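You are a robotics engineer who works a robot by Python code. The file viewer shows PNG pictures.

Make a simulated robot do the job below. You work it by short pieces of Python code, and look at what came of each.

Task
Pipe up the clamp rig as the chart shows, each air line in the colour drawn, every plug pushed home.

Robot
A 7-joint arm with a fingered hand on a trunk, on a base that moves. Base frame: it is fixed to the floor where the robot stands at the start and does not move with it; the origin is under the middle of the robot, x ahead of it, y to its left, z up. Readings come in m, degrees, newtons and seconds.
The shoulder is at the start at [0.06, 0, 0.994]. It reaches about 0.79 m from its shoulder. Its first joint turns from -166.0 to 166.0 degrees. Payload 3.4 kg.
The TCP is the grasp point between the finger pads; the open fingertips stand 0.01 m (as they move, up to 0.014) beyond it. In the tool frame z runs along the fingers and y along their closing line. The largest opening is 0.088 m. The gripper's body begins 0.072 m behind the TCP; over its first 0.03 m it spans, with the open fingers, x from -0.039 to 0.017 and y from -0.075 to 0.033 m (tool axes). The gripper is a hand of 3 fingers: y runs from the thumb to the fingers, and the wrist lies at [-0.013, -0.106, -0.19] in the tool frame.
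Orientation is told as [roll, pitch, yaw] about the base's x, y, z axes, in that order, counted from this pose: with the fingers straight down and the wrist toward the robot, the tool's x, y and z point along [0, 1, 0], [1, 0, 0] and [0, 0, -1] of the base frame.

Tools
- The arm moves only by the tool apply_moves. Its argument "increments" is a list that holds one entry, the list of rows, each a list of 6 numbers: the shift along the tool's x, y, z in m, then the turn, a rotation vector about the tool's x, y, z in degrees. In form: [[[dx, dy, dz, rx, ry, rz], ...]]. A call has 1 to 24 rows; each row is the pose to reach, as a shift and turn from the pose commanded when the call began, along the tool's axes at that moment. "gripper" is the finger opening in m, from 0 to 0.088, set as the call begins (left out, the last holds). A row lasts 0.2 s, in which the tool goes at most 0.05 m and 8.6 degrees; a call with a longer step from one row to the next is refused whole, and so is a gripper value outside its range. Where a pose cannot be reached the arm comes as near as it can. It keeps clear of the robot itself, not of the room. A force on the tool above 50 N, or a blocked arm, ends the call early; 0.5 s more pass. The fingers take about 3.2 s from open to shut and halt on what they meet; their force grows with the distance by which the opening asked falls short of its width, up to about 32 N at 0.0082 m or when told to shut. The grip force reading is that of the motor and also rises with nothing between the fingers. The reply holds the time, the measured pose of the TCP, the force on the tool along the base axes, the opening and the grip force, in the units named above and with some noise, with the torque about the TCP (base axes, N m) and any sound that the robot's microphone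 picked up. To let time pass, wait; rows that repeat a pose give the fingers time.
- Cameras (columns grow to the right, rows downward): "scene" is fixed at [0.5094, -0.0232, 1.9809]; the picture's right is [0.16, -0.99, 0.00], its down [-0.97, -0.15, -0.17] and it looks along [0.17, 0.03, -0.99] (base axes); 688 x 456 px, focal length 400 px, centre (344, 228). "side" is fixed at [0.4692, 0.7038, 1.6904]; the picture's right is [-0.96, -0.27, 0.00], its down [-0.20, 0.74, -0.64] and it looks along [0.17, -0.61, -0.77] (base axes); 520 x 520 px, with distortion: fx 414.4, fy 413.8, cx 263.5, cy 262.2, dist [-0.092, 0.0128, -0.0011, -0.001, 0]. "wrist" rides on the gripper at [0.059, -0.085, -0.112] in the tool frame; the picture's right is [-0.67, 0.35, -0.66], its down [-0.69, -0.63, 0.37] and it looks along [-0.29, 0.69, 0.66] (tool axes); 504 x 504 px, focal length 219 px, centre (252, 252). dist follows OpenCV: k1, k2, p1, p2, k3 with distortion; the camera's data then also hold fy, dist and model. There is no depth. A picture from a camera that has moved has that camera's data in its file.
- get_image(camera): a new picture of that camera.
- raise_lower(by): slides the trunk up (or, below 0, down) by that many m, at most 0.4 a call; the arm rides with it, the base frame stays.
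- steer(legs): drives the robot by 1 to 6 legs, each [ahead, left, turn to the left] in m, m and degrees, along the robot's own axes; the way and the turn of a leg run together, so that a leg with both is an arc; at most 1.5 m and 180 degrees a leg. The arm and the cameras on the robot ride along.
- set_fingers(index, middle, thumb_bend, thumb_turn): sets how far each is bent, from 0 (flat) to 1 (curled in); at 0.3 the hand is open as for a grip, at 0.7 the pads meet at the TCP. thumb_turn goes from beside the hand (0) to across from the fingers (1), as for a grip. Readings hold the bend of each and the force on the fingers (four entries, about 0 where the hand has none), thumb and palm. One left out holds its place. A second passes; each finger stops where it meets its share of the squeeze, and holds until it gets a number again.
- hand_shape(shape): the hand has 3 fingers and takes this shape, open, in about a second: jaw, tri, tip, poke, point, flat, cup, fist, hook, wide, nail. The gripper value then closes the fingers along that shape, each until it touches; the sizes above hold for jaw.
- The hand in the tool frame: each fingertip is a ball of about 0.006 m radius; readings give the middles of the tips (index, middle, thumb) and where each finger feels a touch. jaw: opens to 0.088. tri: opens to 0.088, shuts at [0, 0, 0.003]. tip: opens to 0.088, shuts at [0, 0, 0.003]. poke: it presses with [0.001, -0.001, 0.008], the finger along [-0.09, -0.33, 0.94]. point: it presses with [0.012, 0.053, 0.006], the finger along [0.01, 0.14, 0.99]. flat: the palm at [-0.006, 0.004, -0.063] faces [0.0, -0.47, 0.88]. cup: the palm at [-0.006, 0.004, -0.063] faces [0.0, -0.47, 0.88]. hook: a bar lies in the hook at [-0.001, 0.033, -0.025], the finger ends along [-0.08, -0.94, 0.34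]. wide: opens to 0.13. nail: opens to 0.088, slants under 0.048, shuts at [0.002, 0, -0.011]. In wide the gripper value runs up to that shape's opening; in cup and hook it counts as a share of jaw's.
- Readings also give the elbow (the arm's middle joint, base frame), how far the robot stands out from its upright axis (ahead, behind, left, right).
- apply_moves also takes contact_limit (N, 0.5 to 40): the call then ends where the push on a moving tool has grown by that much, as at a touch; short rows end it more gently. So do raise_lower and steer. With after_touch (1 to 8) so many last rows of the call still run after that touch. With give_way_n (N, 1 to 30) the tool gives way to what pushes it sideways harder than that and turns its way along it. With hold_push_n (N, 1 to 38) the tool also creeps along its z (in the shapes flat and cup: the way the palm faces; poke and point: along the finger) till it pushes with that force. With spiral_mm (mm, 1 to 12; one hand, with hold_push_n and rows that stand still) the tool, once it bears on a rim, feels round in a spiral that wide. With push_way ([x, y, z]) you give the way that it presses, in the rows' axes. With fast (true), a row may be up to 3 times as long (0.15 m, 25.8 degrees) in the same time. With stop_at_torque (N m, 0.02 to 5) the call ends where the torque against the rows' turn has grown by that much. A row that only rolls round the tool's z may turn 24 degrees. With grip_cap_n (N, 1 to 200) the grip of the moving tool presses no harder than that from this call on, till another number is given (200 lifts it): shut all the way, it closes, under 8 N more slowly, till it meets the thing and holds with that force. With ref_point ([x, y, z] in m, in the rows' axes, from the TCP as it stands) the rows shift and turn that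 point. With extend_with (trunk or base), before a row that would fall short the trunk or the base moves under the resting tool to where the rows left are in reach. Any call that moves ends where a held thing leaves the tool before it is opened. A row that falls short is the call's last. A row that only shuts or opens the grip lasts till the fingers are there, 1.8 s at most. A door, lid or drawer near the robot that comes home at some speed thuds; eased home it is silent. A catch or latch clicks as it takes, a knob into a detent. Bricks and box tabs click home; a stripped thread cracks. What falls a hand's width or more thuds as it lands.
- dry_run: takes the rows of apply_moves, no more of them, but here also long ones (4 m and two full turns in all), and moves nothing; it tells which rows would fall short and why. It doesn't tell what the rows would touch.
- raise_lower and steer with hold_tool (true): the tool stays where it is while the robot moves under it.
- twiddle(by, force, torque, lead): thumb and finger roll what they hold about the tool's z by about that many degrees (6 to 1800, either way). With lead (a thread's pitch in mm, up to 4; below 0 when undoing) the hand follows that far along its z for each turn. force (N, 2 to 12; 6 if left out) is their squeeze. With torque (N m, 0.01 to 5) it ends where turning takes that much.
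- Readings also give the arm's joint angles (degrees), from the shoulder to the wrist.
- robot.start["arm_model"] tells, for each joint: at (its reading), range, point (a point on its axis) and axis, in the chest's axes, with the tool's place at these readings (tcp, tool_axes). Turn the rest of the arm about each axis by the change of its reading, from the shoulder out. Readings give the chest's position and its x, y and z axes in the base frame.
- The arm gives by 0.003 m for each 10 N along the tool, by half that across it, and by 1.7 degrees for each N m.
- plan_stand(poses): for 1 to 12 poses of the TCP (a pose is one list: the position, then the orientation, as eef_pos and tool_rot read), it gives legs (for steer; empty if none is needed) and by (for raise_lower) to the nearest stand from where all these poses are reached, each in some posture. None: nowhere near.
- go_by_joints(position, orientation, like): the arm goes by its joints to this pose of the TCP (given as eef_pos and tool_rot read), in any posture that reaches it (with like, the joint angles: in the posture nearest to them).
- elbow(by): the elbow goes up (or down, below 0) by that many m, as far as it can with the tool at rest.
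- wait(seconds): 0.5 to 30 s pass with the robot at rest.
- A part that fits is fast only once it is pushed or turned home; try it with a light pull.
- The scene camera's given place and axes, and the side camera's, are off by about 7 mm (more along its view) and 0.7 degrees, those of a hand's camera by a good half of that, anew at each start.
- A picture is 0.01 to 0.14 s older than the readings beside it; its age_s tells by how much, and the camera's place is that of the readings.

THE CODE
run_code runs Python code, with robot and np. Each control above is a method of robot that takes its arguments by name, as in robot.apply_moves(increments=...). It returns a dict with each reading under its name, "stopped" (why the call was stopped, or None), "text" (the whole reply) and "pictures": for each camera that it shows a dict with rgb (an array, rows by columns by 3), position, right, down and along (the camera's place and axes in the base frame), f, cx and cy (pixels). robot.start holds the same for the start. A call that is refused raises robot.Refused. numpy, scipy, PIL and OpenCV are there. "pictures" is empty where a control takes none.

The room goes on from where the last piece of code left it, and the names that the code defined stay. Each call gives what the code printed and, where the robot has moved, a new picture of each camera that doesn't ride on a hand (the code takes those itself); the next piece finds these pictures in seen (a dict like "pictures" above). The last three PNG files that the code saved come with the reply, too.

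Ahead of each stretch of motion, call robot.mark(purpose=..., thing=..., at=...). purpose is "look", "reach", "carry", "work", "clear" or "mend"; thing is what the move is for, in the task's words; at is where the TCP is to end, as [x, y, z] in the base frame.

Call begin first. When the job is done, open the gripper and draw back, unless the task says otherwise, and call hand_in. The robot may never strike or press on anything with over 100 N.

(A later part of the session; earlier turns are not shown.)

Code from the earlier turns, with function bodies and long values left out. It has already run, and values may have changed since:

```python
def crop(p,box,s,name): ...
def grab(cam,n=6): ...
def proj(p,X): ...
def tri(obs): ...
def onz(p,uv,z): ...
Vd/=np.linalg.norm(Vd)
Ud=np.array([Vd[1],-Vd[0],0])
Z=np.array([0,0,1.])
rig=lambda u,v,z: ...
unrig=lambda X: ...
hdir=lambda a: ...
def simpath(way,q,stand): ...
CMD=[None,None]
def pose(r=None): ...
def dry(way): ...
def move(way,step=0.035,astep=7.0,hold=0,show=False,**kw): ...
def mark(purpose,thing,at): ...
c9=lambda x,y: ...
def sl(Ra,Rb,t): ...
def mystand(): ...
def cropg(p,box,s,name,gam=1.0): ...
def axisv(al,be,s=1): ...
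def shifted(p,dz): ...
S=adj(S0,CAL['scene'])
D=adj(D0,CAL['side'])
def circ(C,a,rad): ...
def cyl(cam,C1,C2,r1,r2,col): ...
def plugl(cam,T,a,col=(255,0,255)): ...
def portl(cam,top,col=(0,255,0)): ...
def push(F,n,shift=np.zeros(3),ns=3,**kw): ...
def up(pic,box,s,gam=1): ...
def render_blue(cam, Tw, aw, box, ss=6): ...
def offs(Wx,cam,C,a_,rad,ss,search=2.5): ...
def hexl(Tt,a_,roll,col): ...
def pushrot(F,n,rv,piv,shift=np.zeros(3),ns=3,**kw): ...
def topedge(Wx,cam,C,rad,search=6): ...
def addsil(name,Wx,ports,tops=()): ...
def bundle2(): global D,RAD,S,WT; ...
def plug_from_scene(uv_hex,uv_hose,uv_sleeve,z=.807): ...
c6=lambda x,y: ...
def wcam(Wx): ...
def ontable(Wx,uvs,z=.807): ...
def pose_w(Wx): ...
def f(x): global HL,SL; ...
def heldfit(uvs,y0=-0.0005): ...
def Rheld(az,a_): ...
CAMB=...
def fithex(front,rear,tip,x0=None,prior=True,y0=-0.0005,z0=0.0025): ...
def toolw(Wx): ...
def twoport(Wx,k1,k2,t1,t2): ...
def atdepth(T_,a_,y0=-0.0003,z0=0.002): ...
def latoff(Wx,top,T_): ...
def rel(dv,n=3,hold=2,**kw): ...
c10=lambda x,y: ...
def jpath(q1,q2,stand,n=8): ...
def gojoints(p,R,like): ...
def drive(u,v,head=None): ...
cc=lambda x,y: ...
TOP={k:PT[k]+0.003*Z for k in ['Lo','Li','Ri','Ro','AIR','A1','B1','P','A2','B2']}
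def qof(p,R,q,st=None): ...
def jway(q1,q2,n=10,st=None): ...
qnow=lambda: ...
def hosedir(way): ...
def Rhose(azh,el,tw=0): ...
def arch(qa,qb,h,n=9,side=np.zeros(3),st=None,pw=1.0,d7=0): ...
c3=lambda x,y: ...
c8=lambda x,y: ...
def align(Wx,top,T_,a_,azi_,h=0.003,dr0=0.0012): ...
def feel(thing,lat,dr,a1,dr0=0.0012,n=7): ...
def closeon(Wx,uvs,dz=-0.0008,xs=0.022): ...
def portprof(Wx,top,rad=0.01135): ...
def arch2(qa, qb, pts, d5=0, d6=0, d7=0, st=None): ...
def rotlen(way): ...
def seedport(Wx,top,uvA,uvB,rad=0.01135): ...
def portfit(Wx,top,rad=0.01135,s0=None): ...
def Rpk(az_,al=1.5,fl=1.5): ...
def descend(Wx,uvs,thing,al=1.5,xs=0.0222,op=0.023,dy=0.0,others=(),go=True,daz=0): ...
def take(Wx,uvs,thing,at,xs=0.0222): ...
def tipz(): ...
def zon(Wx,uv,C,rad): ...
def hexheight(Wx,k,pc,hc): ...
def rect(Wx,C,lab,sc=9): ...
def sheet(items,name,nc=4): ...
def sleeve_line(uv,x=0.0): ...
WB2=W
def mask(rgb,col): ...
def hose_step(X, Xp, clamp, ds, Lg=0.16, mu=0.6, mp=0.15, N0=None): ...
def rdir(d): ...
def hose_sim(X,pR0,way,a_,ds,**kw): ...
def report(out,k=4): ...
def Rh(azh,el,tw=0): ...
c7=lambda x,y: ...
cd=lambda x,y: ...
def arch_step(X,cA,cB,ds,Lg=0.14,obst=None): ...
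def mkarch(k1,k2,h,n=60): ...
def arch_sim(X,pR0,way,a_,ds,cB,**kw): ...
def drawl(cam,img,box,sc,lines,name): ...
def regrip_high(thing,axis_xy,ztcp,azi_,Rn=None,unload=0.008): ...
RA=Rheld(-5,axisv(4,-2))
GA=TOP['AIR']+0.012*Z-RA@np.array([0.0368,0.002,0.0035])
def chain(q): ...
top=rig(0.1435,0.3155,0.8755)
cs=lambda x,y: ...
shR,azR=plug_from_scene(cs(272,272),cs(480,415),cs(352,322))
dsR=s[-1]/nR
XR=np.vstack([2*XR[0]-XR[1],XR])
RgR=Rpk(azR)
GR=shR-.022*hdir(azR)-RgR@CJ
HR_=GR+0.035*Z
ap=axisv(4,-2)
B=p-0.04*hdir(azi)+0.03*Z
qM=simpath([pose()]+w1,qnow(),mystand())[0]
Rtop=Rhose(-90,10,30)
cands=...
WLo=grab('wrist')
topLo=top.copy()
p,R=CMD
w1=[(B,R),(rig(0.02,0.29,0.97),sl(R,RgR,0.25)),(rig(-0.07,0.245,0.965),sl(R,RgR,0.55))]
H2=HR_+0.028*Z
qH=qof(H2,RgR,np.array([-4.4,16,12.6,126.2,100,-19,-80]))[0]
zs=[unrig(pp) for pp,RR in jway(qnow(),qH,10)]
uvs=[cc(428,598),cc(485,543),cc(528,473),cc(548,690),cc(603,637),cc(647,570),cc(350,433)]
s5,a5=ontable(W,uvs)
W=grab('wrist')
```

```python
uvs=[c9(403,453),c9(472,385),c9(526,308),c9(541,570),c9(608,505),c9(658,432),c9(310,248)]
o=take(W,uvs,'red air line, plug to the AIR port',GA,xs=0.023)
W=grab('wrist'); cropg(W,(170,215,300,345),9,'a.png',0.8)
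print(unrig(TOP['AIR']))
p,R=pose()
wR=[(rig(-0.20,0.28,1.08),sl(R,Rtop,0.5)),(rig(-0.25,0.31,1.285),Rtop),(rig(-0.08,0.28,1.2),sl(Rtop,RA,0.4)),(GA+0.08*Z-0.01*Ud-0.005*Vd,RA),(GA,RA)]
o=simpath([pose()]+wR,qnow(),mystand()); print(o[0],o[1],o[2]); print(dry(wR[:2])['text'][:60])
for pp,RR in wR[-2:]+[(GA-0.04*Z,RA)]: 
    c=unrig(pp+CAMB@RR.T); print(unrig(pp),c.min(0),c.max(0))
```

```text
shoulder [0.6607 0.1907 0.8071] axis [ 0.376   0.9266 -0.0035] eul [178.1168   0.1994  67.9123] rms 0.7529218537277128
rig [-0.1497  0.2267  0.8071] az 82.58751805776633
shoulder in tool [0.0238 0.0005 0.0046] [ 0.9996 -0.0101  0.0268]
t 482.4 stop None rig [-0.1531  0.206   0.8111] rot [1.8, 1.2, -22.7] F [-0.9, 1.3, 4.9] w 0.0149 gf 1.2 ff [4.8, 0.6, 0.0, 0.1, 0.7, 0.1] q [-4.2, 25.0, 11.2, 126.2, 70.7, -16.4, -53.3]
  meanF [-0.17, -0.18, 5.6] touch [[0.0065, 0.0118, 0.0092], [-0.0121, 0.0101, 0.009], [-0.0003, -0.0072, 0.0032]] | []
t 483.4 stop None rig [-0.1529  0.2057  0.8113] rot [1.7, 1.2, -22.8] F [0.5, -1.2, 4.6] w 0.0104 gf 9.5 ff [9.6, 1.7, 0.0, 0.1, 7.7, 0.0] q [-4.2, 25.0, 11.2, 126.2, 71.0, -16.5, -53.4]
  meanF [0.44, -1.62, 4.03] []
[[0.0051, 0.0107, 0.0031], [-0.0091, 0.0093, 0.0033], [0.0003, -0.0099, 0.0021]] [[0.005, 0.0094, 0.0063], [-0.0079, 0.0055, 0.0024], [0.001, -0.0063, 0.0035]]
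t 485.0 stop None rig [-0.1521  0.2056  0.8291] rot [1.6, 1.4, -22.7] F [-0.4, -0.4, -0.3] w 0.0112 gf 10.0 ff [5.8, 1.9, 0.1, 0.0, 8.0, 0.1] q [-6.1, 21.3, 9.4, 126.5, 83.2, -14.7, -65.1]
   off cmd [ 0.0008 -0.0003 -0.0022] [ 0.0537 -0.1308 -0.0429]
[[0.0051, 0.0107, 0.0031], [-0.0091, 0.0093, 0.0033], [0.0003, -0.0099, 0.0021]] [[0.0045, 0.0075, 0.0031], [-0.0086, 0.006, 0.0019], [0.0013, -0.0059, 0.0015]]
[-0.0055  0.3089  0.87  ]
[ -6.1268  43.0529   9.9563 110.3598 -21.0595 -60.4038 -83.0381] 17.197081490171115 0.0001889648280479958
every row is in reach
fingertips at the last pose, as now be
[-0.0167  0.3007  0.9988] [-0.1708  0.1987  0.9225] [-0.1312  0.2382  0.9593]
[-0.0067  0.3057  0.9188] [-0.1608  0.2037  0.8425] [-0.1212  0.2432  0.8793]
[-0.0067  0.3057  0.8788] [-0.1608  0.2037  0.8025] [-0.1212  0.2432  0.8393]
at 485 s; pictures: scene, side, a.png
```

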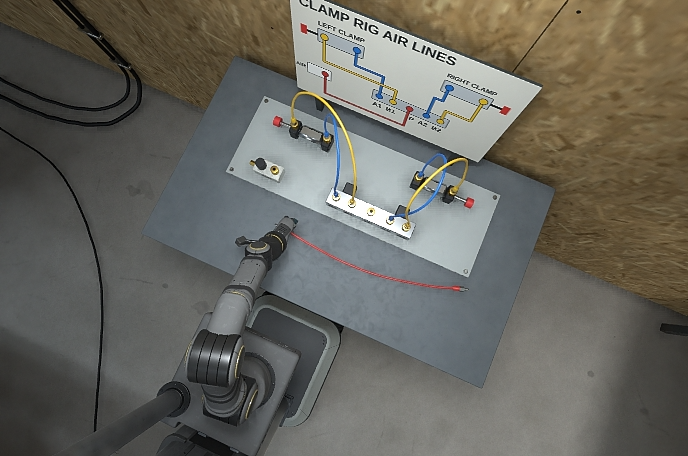

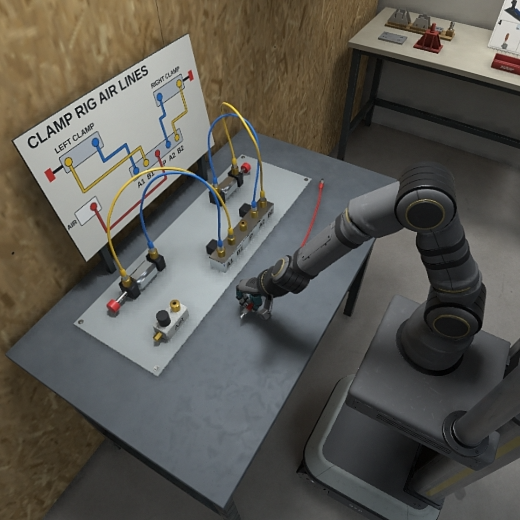

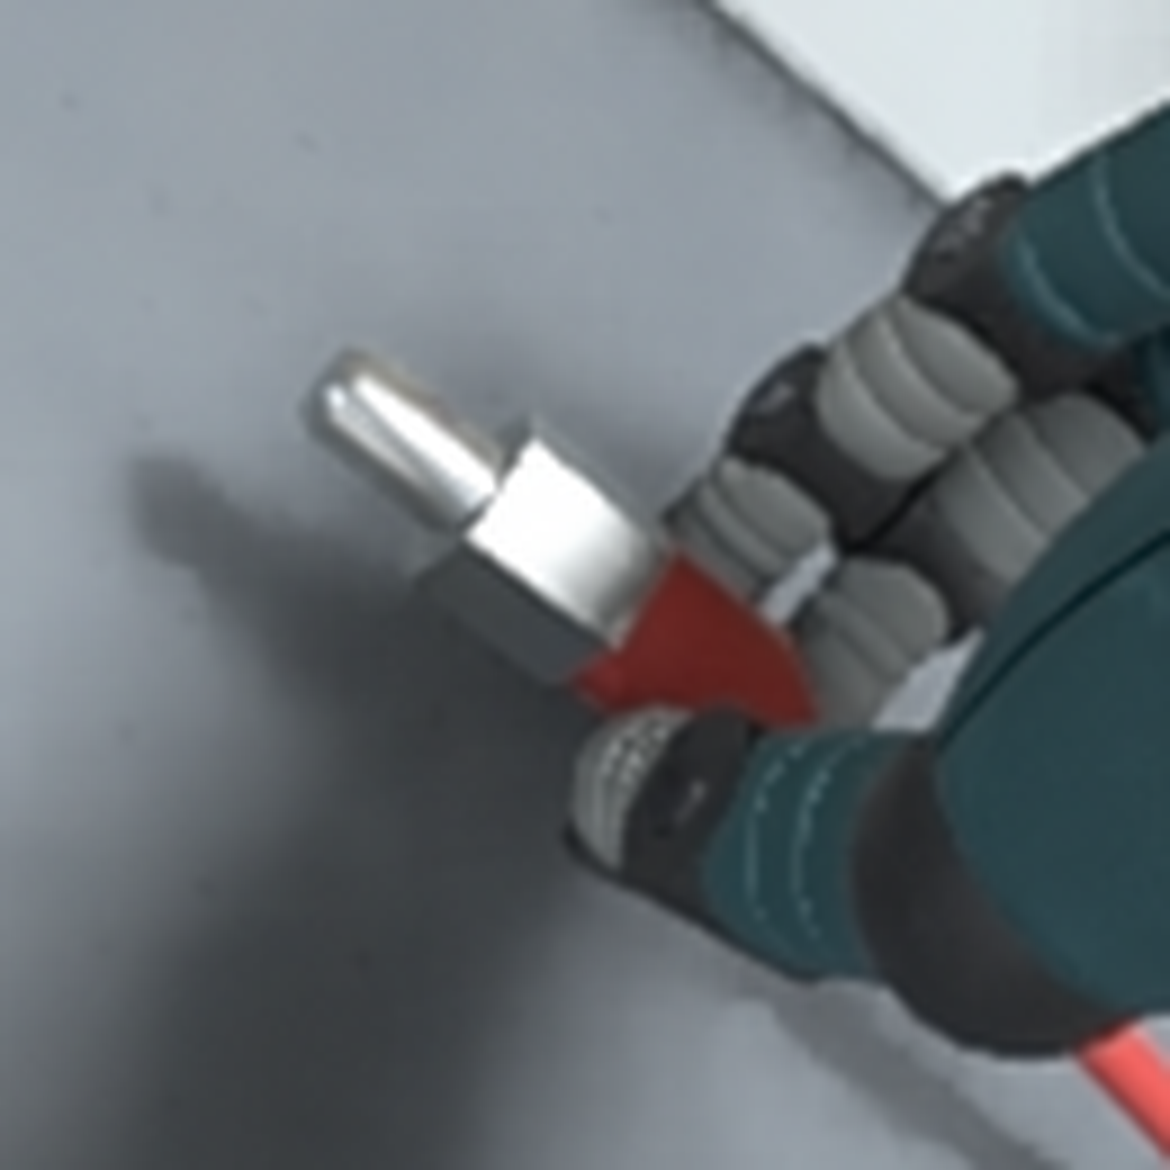

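```python
print('knob',unrig(onz(S,(200+241/4,60+414/4),0.875)), 'air',unrig(onz(S,(200+297/4,60+437/4),0.87)))
azi=15; k='AIR'
RA=Rheld(azi,axisv(4,-2.5)); GA=TOP[k]+0.016*Z-RA@np.array([0.0375,0.001,0.0035])
p,R=pose()
wR=[(rig(-0.20,0.28,1.08),sl(R,Rtop,0.5)),(rig(-0.25,0.31,1.285),Rtop),(rig(-0.08,0.28,1.2),sl(Rtop,RA,0.4)),(GA+0.08*Z-0.01*Ud-0.005*Vd,sl(Rtop,RA,0.92)),(GA,RA)]
o=simpath([pose()]+wR,qnow(),mystand()); print(o[0],o[1],o[2]); print(o[3][::4].round(0))
for pp,RR in wR[-2:]+[(GA-0.04*Z,RA)]: 
    c=unrig(pp+CAMB@RR.T); print(unrig(pp),c.min(0),c.max(0))
assert o[2]<0.002 and o[3][:,3].max()<144
mark('carry','red air line, plug to the AIR port',GA)
r=move(wR[:2],step=0.027,astep=5,grip_cap_n=15)
print(r['fingertips'],r['touch'])
Sx=grab('scene'); crop(Sx,(140,120,560,340),3,'s.png')
Dx=grab('side'); crop(Dx,(120,130,380,390),4,'d.png')
W=grab('wrist'); cropg(W,(170,215,300,345),6,'a.png',0.8)
```

```text
knob [-0.0087  0.3508  0.875 ] air [-0.0068  0.3079  0.87  ]
[-20.1287  47.6942 -17.7917 101.8457 -45.2391 -74.3637 -53.9983] 17.16483377547445 0.00019986517308934312
[[  -8.   14.   11.  129.   95.  -17.  -76.]
 [ -11.   -8.   19.  128.  129.  -30. -107.]
 [ -18.  -21.   20.  115.  139.  -48. -124.]
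 [ -20.  -23.   24.   96.  137.  -62. -134.]
 [ -19.  -24.   17.  108.  128.  -37. -141.]
 [  -6.  -12.   16.  113.   61.  -10.  -92.]
 [ -30.   -2.  -13.  117.  -16.  -25.  -37.]
 [ -26.   13.  -16.  117.  -35.  -48.  -35.]
 [ -22.   33.  -18.  110.  -45.  -67.  -46.]]
[-0.0157  0.3011  1.0036] [-0.1484  0.1747  0.9232] [-0.108   0.2115  0.9603]
[-0.0057  0.3061  0.9236] [-0.1238  0.1651  0.8464] [-0.0841  0.2018  0.8833]
[-0.0057  0.3061  0.8836] [-0.1238  0.1651  0.8064] [-0.0841  0.2018  0.8433]
t 489.6 stop None rig [-0.2507  0.3085  1.2828] rot [-11.0, -29.5, -9.2] F [-0.6, 0.5, 0.1] w 0.0106 gf 15.2 ff [9.1, 3.0, 0.0, 0.1, 12.2, 0.0] q [-21.1, -23.6, 23.2, 97.5, 136.3, -60.4, -133.3]
   off cmd [-0.001  -0.0013 -0.0022] [ 0.4367 -0.0711  0.0005]
[[0.0041, 0.0112, 0.0033], [-0.009, 0.0085, 0.003], [0.0003, -0.0099, 0.0021]] [[0.0041, 0.0083, 0.0016], [-0.0081, 0.0065, 0.0016], [-0.0004, -0.0058, 0.0016]]
at 490 s; pictures: scene, side, s.png, d.png, a.png
```

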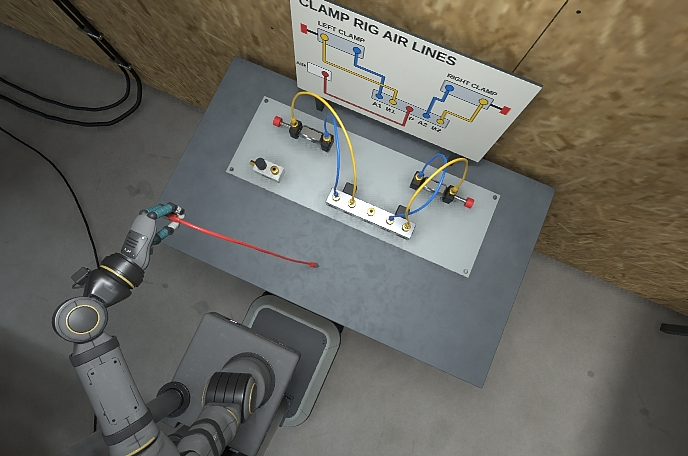

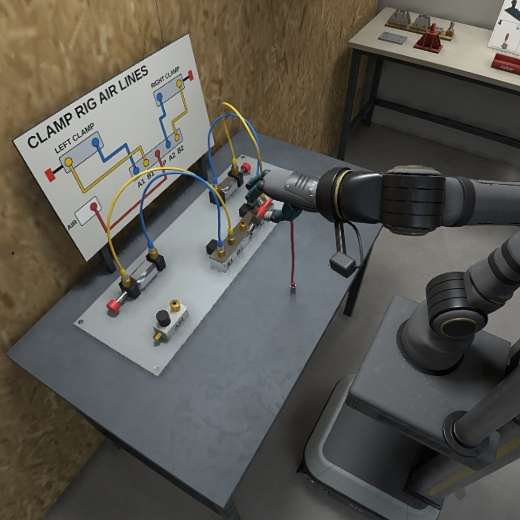

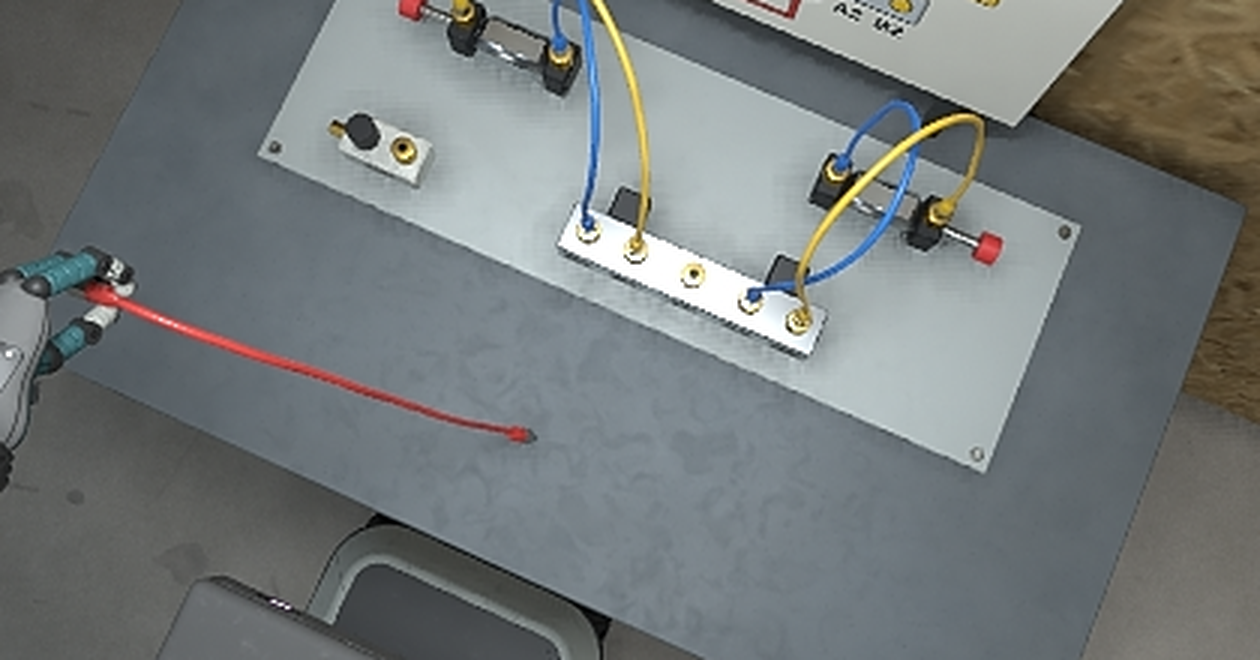

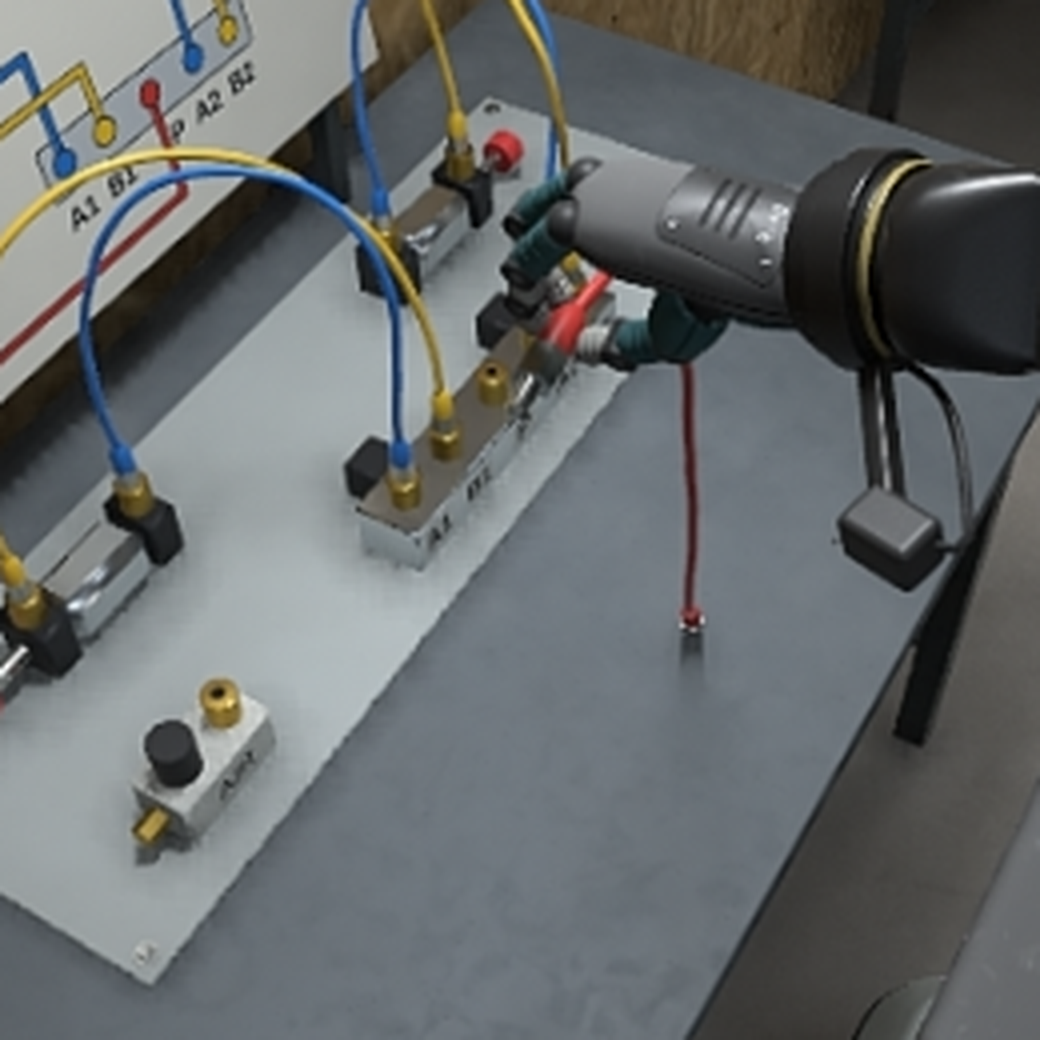

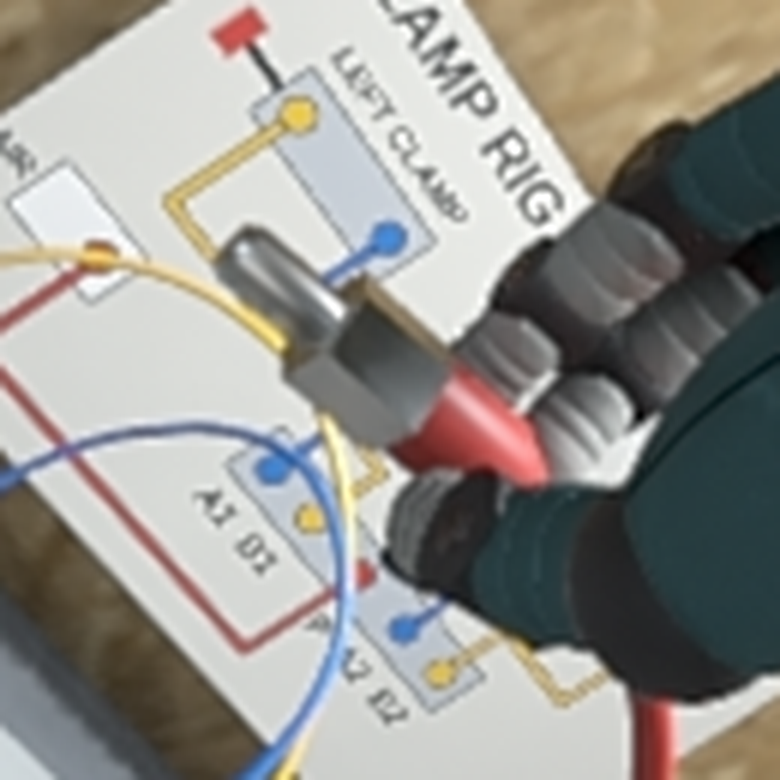

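```python
print(unrig(onz(S,(140+536/3,120+437/3),0.803)))
w_=[(rig(-0.085,0.265,1.205),sl(Rtop,RA,0.4)),(GA+0.09*Z-0.005*Ud-0.012*Vd,sl(Rtop,RA,0.9)),(GA,RA)]
o=simpath([pose()]+w_,qnow(),mystand()); print(o[0],o[1],o[2]); print(o[3][::3].round(0))
assert o[2]<0.002 and o[3][:,3].max()<144
r=move(w_,step=0.025,astep=5,grip_cap_n=15,hold=1)
print(r['fingertips'],r['touch'])
Sx=grab('scene'); crop(Sx,(200,100,480,310),4,'s.png')
W=grab('wrist'); cropg(W,(0,0,504,504),2,'c.png',0.8); cropg(W,(150,205,280,335),9,'a.png',0.8)
```

```text
[-0.2058  0.0804  0.803 ]
[-32.9813  52.748  -33.3781 101.5211 -37.4247 -80.5386 -46.7425] 29.480662025574816 0.00018788027500256277
[[ -21.  -23.   19.  101.  134.  -52. -137.]
 [ -17.  -20.   11.  110.  122.  -24. -142.]
 [ -23.  -12.   -2.  115.   39.  -10.  -76.]
 [ -48.   -2.  -33.  118.  -22.  -26.  -32.]
 [ -43.   15.  -37.  116.  -37.  -50.  -28.]
 [ -37.   36.  -36.  109.  -40.  -71.  -37.]]
t 496.2 stop None rig [-0.0034  0.3057  0.9221] rot [-86.2, -2.6, 90.0] F [0.6, -0.3, -1.0] w 0.0105 gf 15.3 ff [9.1, 3.1, 0.0, 0.1, 12.1, 0.0] q [-29.9, 52.0, -29.8, 101.1, -39.0, -79.4, -48.6]
   off cmd [ 0.0021 -0.001  -0.0015] [ 0.1003 -0.1997 -0.1589]
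[[0.0041, 0.0112, 0.0033], [-0.009, 0.0085, 0.003], [0.0003, -0.0099, 0.0021]] [[0.0036, 0.008, 0.0021], [-0.0067, 0.005, 0.0019], [-0.0004, -0.0059, 0.0017]]
at 496 s; pictures: scene, side, s.png, c.png, a.png
```

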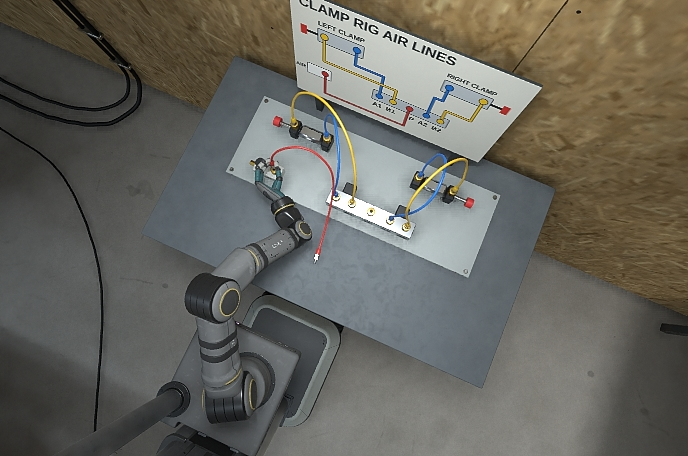

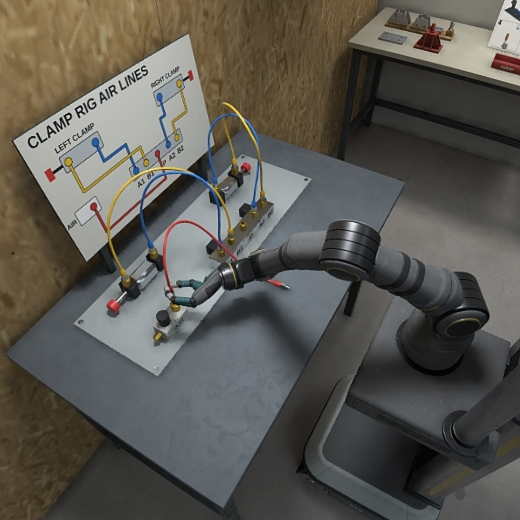

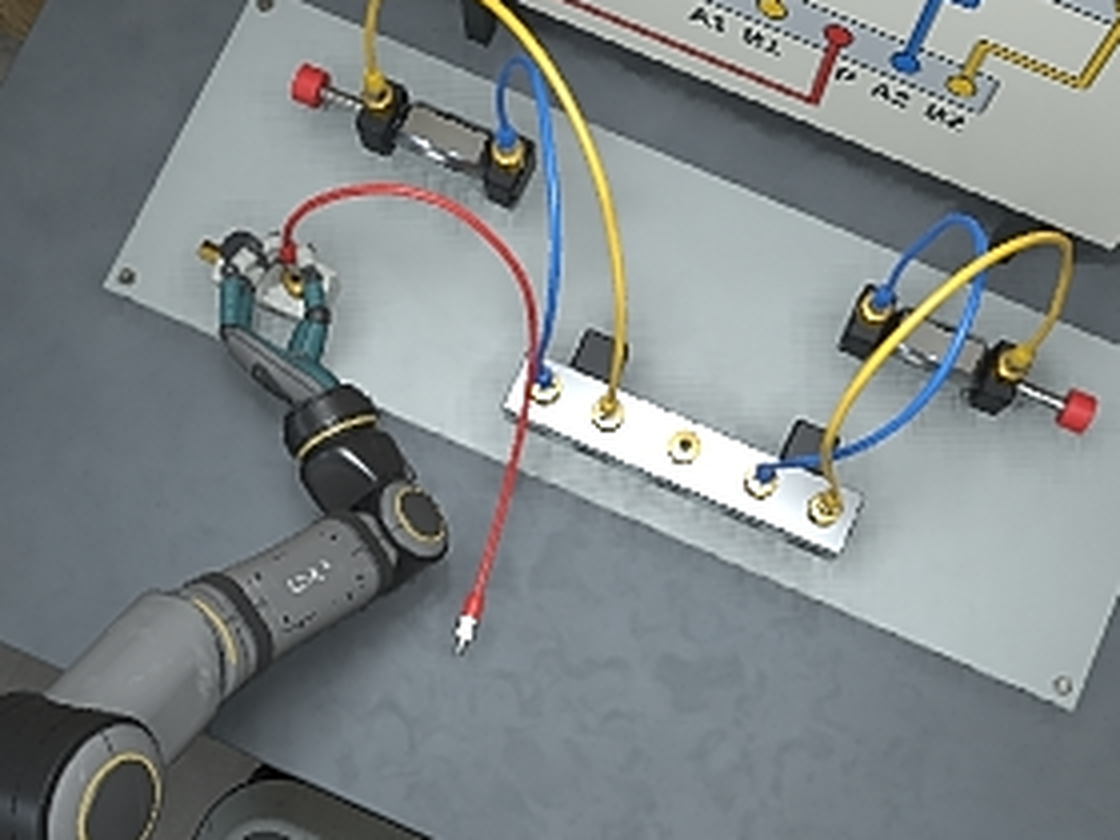

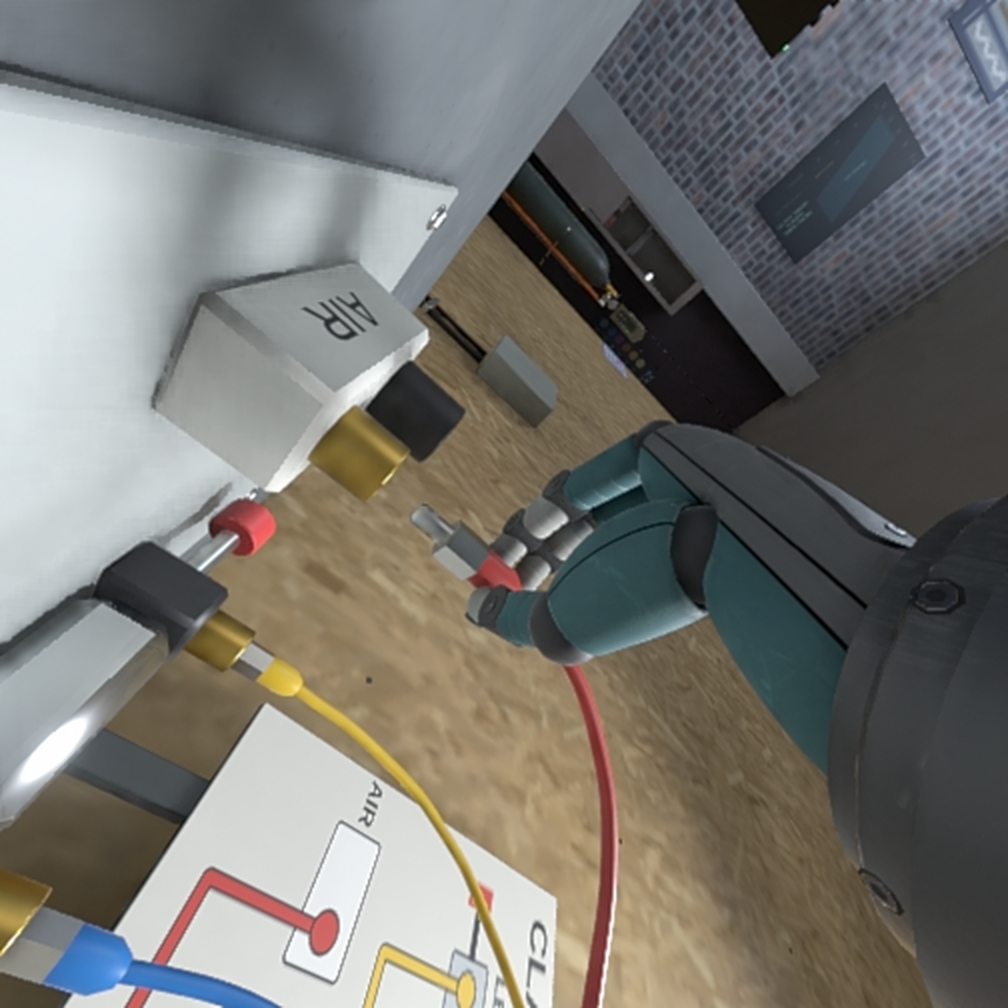

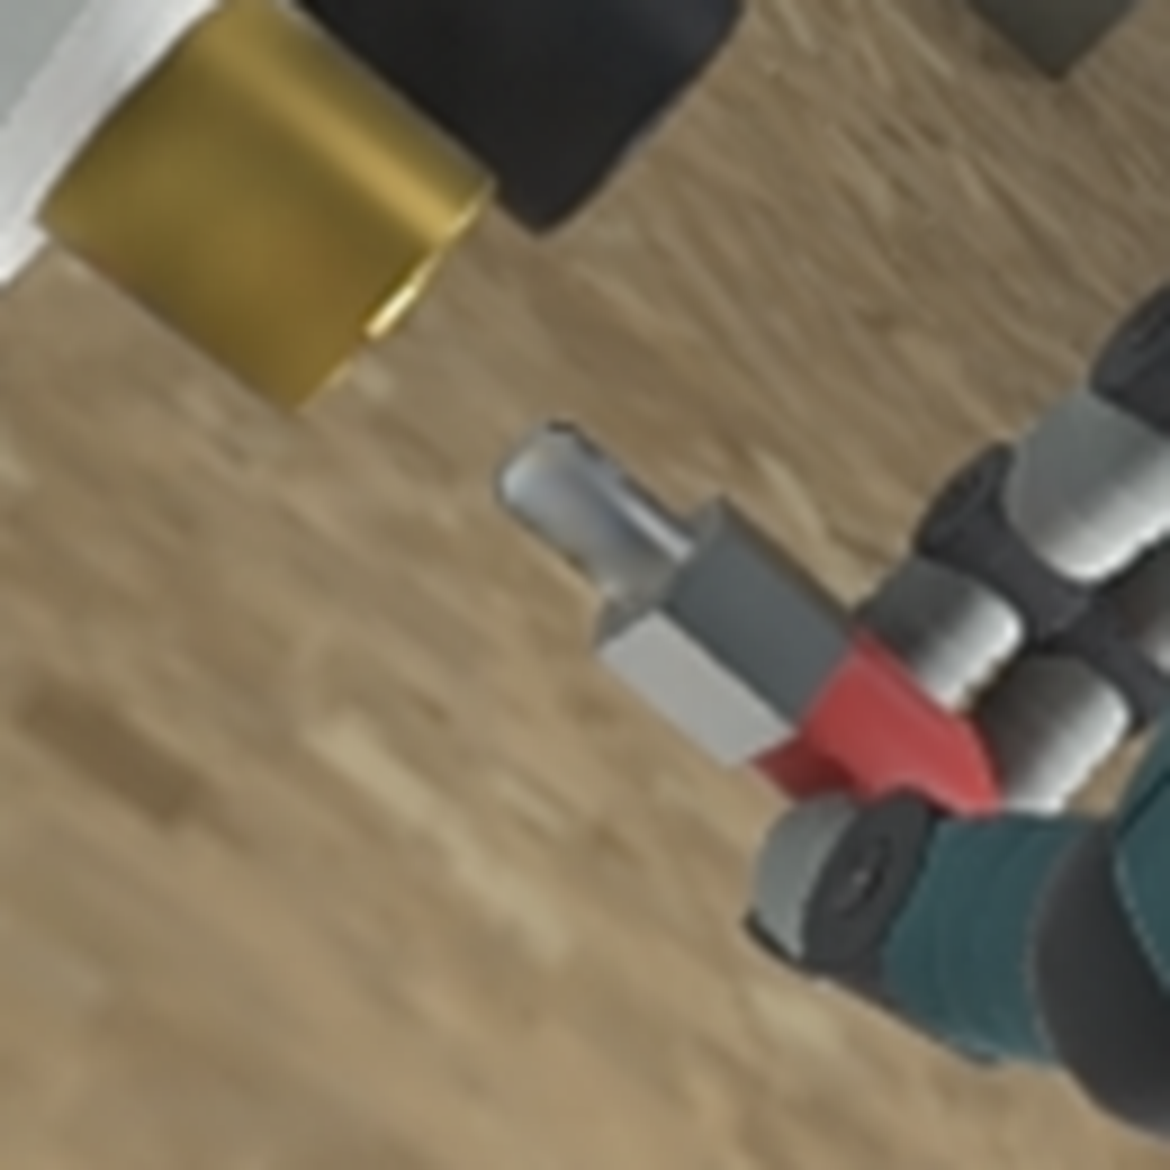

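```python
fr={-60:c7(603,613),0:c7(598,653),60:c7(658,610),120:c7(720,528),180:c7(720,496)}
re={0:c7(735,767),60:c7(797,730),120:c7(853,645)}
T,a=fithex(fr,re,c7(522,450),prior=False)
T=atdepth(T,a,0.0011,0.0019); print(T,a)
top=seedport(W,TOP[k],c7(496,184),c7(296,418)); off=top-TOP[k]; print(unrig(top),off)
lat,dr,a1=latoff(W,top,T); print(lat,dr,a1)
for k2 in ('Lo',):
    try: print(twoport(W,k,k2,top,TOP[k2]+off))
    except Exception as e: print(k2,e)
kn=rig(-0.006,0.352,0.875)
for z in (0.875,0.88,0.885): print(z,proj(W,rig(-0.006,0.352,z)))
print(c7(641,126))
```

```text
tip [0.037  0.0037 0.0051] at x=0 [0.     0.0043 0.0031] al 3.1 be -1.0 rms 0.79
[0.0375 0.0019 0.0028] [ 0.9984 -0.0168  0.0549]
range by corners 0.1519765080118831 nominal 0.14753914678181362
[-0.0075  0.3104  0.87  ] [-0.0015  0.002   0.    ]
tip [-0.0052  0.3087  0.8838] left of port by -2.85 mm range tip 0.1476 port(by width) 0.1456 [4.39 4.66]
-0.002854594900514054 0.00195036495964096 52.47302448098627
AIR by pair [-0.007   0.3109] by width [-0.0086  0.3088  0.87  ] Lo [0.1428 0.3163 0.8755] dia 0.023107867167011808 0.02267973404883319 [4.39 4.66 4.2  6.  ]
[0.82  0.236 0.87 ]
0.875 [[214.804  217.9042]]
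0.88 [[219.5764 222.0494]]
0.885 [[224.2761 226.1315]]
(np.float64(221.22222222222223), np.float64(219.0))
at 496 s; pictures: none, as the robot has not moved
```

```python
azi=23; W_air1=W; top1=top.copy()
Gi,Ri_=align(W,top,T,a,azi,dr0=0.0018)
r=move([(Gi,Ri_)],step=0.005,astep=2.5,hold=1)
print(r['fingertips'],r['touch'])
W=grab('wrist'); cropg(W,(170,215,300,345),9,'a.png',0.8)
lat,dr,a1=latoff(W,top,T); print(lat,dr,a1)
print(twoport(W,k,'Lo',top,TOP['Lo']+off))
p,R=pose(); c=unrig(p+CAMB@R.T); print(c.min(0),c.max(0))
```

```text
t 498.2 stop None rig [-0.0071  0.3083  0.9087] rot [-86.9, -1.2, 98.5] F [0.4, -0.3, -0.5] w 0.0105 gf 15.0 ff [9.0, 3.3, 0.0, 0.1, 12.2, 0.0] q [-27.7, 57.3, -31.8, 94.9, -45.5, -86.3, -46.4]
   off cmd [ 0.0003  0.0006 -0.0019] [ 0.2422 -0.0116  0.2272]
[[0.0041, 0.0112, 0.0033], [-0.009, 0.0085, 0.003], [0.0003, -0.0099, 0.0021]] [[0.0041, 0.008, 0.002], [-0.0072, 0.0046, 0.0022], [0.0007, -0.0065, 0.0027]]
tip [-0.0094  0.312   0.8715] left of port by 1.01 mm range tip 0.1477 port(by width) 0.1472 [2.81 5.91]
0.0010057678434525485 0.000515252243575709 59.70780076349094
AIR by pair [-0.0076  0.313 ] by width [-0.0087  0.311   0.87  ] Lo [0.142  0.3183 0.8755] dia 0.023050935969203643 0.022697902517846737 [2.81 5.91 6.42 6.45]
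[0.82   0.2382 0.87  ]
[-0.1042  0.1548  0.8317] [-0.066   0.189   0.8685]
at 498 s; pictures: scene, side, a.png
```

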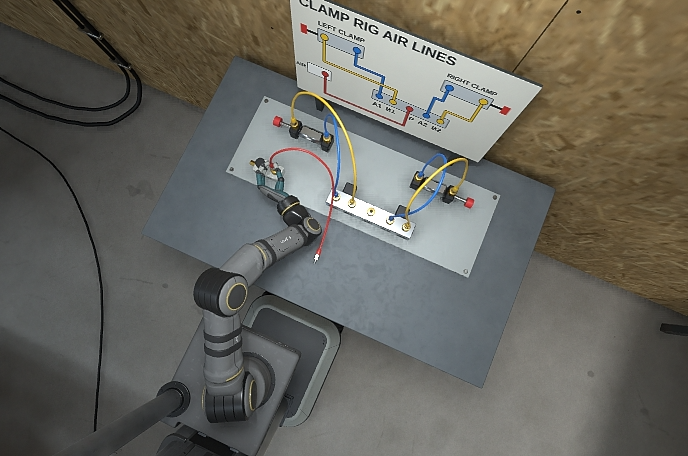

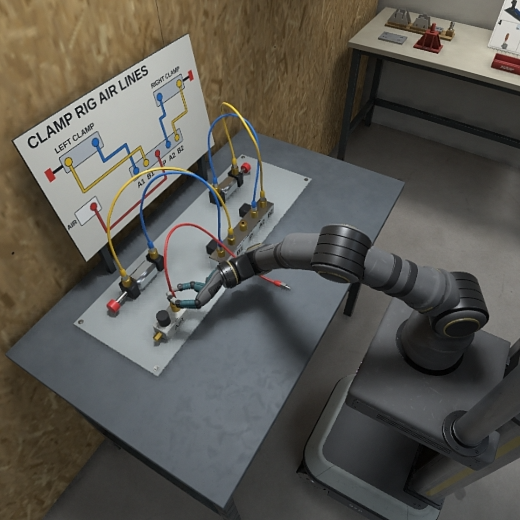

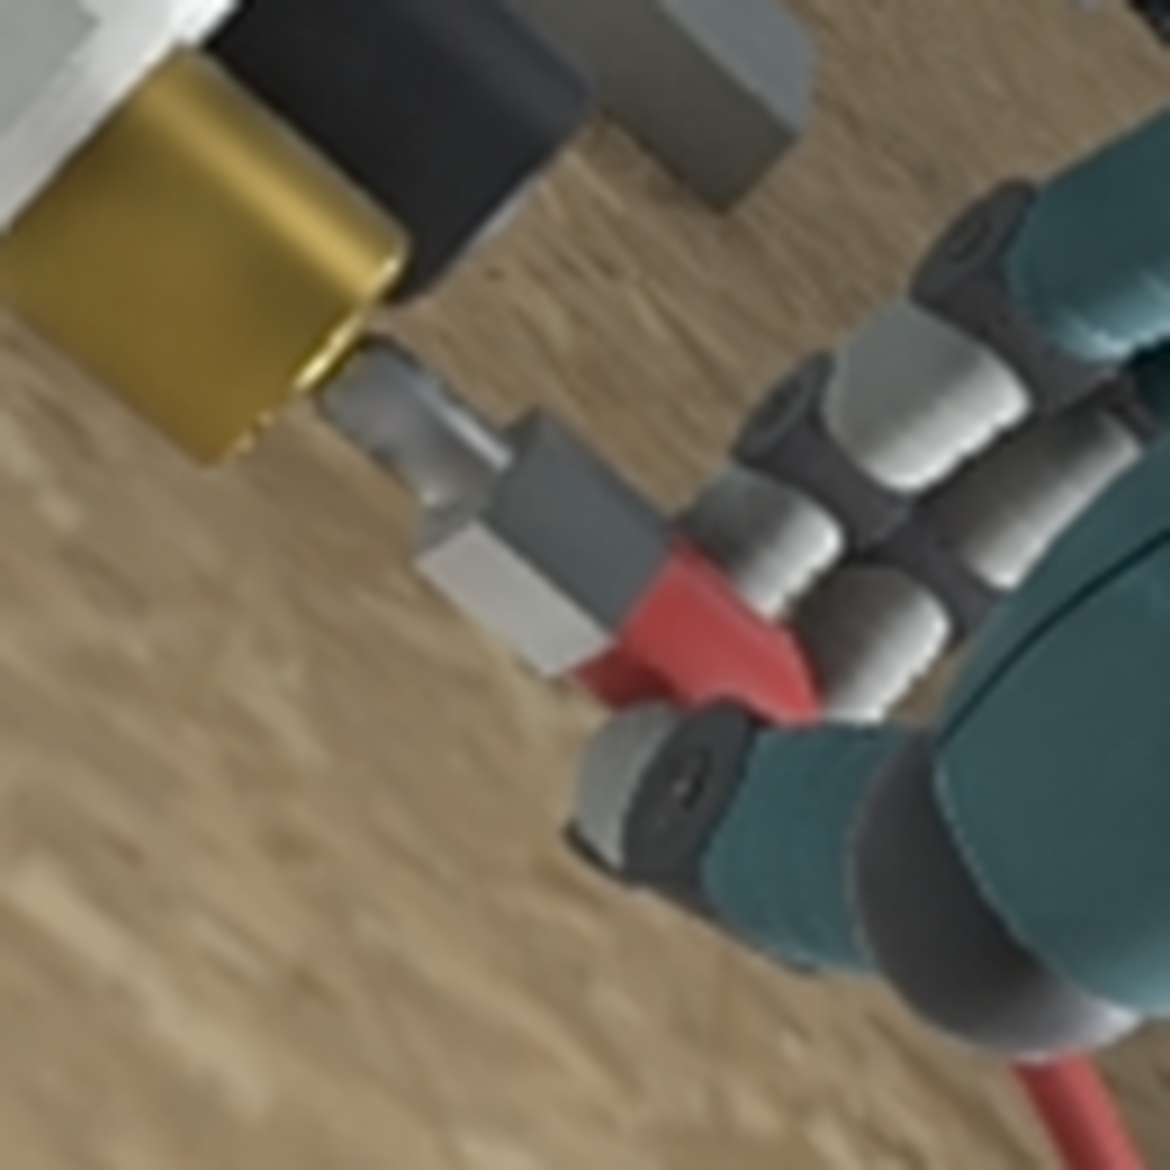

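```python
r=feel('red air line plug into the AIR port',lat,dr,a1,dr0=0.001,n=8)
print(r['torque'])
if tipz()<top[2]-0.0025:
    p,R=pose(); axAIR=p+R@T
    r=pushrot(23,11,np.radians(1.5)*hdir(a1+90),p+R@(T*0.5),-0.002*hdir(azi+90)-0.0005*hdir(azi),5,grip_cap_n=28)
    print('tipz',tipz(), r['torque'],r['fingertips'],[l for l in r['text'].split('\n') if 'heard' in l])
W=grab('wrist'); cropg(W,(170,215,300,345),9,'a.png',0.8)
sheet([(W,top,'AIR'),(WB2,TOP['B2'],'B2')],'b.png')
p,R=pose(); c=unrig(p+CAMB@R.T); print(c.min(0),c.max(0))
```

```text
t 500.0 stop None rig [-0.0066  0.3072  0.9036] rot [-87.1, -1.4, 98.5] F [0.3, 1.7, 3.5] w 0.0105 gf 15.9 ff [9.1, 3.8, 0.0, 0.1, 12.0, 0.1] q [-27.2, 58.6, -31.4, 94.0, -45.0, -86.5, -46.8]
  meanF [0.28, 0.24, 1.16] touch [[0.0043, 0.0084, 0.0034], [-0.0065, 0.0051, 0.0018], [-0.0007, -0.0062, 0.0012]] | []
sank 0.005099999999999993
Traceback (most recent call last):
  File "code235", line 2, in <module>
    print(r['torque'])
          ~^^^^^^^^^^
IndexError: invalid index to scalar variable.
at 500 s; pictures: scene, side
```

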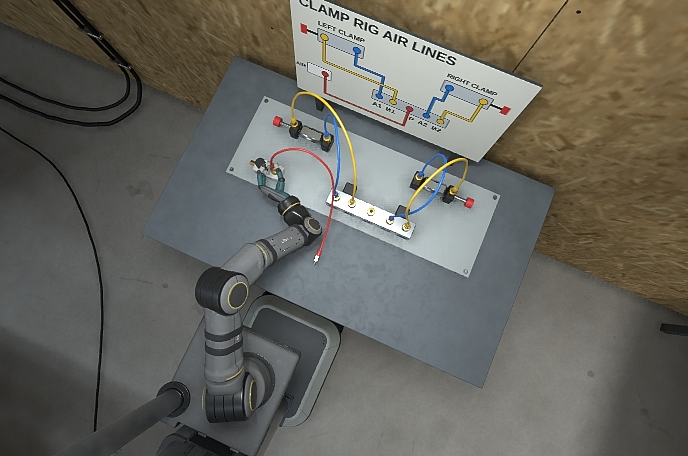

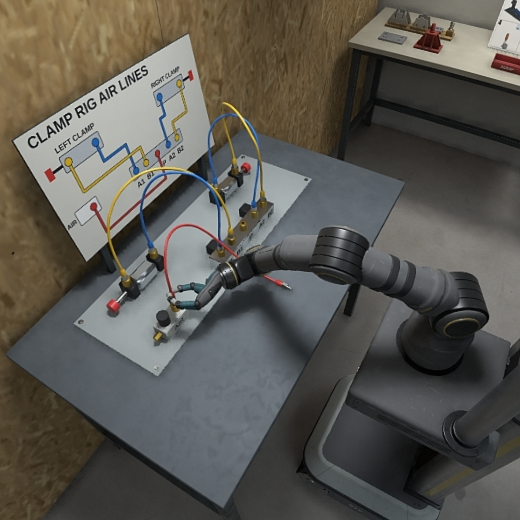

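```python
if tipz()<top[2]-0.0025:
    p,R=pose(); axAIR=p+R@T
    r=pushrot(23,11,np.radians(1.5)*hdir(a1+90),p+R@(T*0.5),-0.0012*hdir(azi+90),5,grip_cap_n=28)
    print('tipz',tipz(), r['torque'],r['fingertips'],[l for l in r['text'].split('\n') if 'heard' in l])
W=grab('wrist'); cropg(W,(170,215,300,345),9,'a.png',0.8)
sheet([(W,top,'AIR'),(WB2,TOP['B2'],'B2')],'b.png')
p,R=pose(); c=unrig(p+CAMB@R.T); print(c.min(0),c.max(0))
```

```text
tip z 0.8659481186481708
t 502.6 stop None rig [-0.007   0.3079  0.8903] rot [-86.5, -0.7, 98.8] F [0.3, 3.3, 16.2] w 0.0071 gf 28.5 ff [19.6, 10.1, 0.0, 0.0, 26.0, 0.0] q [-26.8, 60.6, -30.9, 92.5, -44.9, -86.2, -47.5]
  meanF [-0.25, 3.22, 16.02] touch [[0.0062, 0.0076, 0.0031], [-0.0105, 0.0071, 0.0028], [-0.0025, -0.0058, 0.002]] | ['heard: snap']
tip z 0.853635314870402
tipz 0.853635314870402 [0.17, -0.03, -0.02] [[0.006, 0.0109, 0.0028], [-0.0102, 0.0104, 0.0027], [-0.0031, -0.0092, 0.0009]] ['heard: snap']
[-0.1035  0.1533  0.8151] [-0.0654  0.1876  0.8518]
at 503 s; pictures: scene, side, a.png, b.png
```

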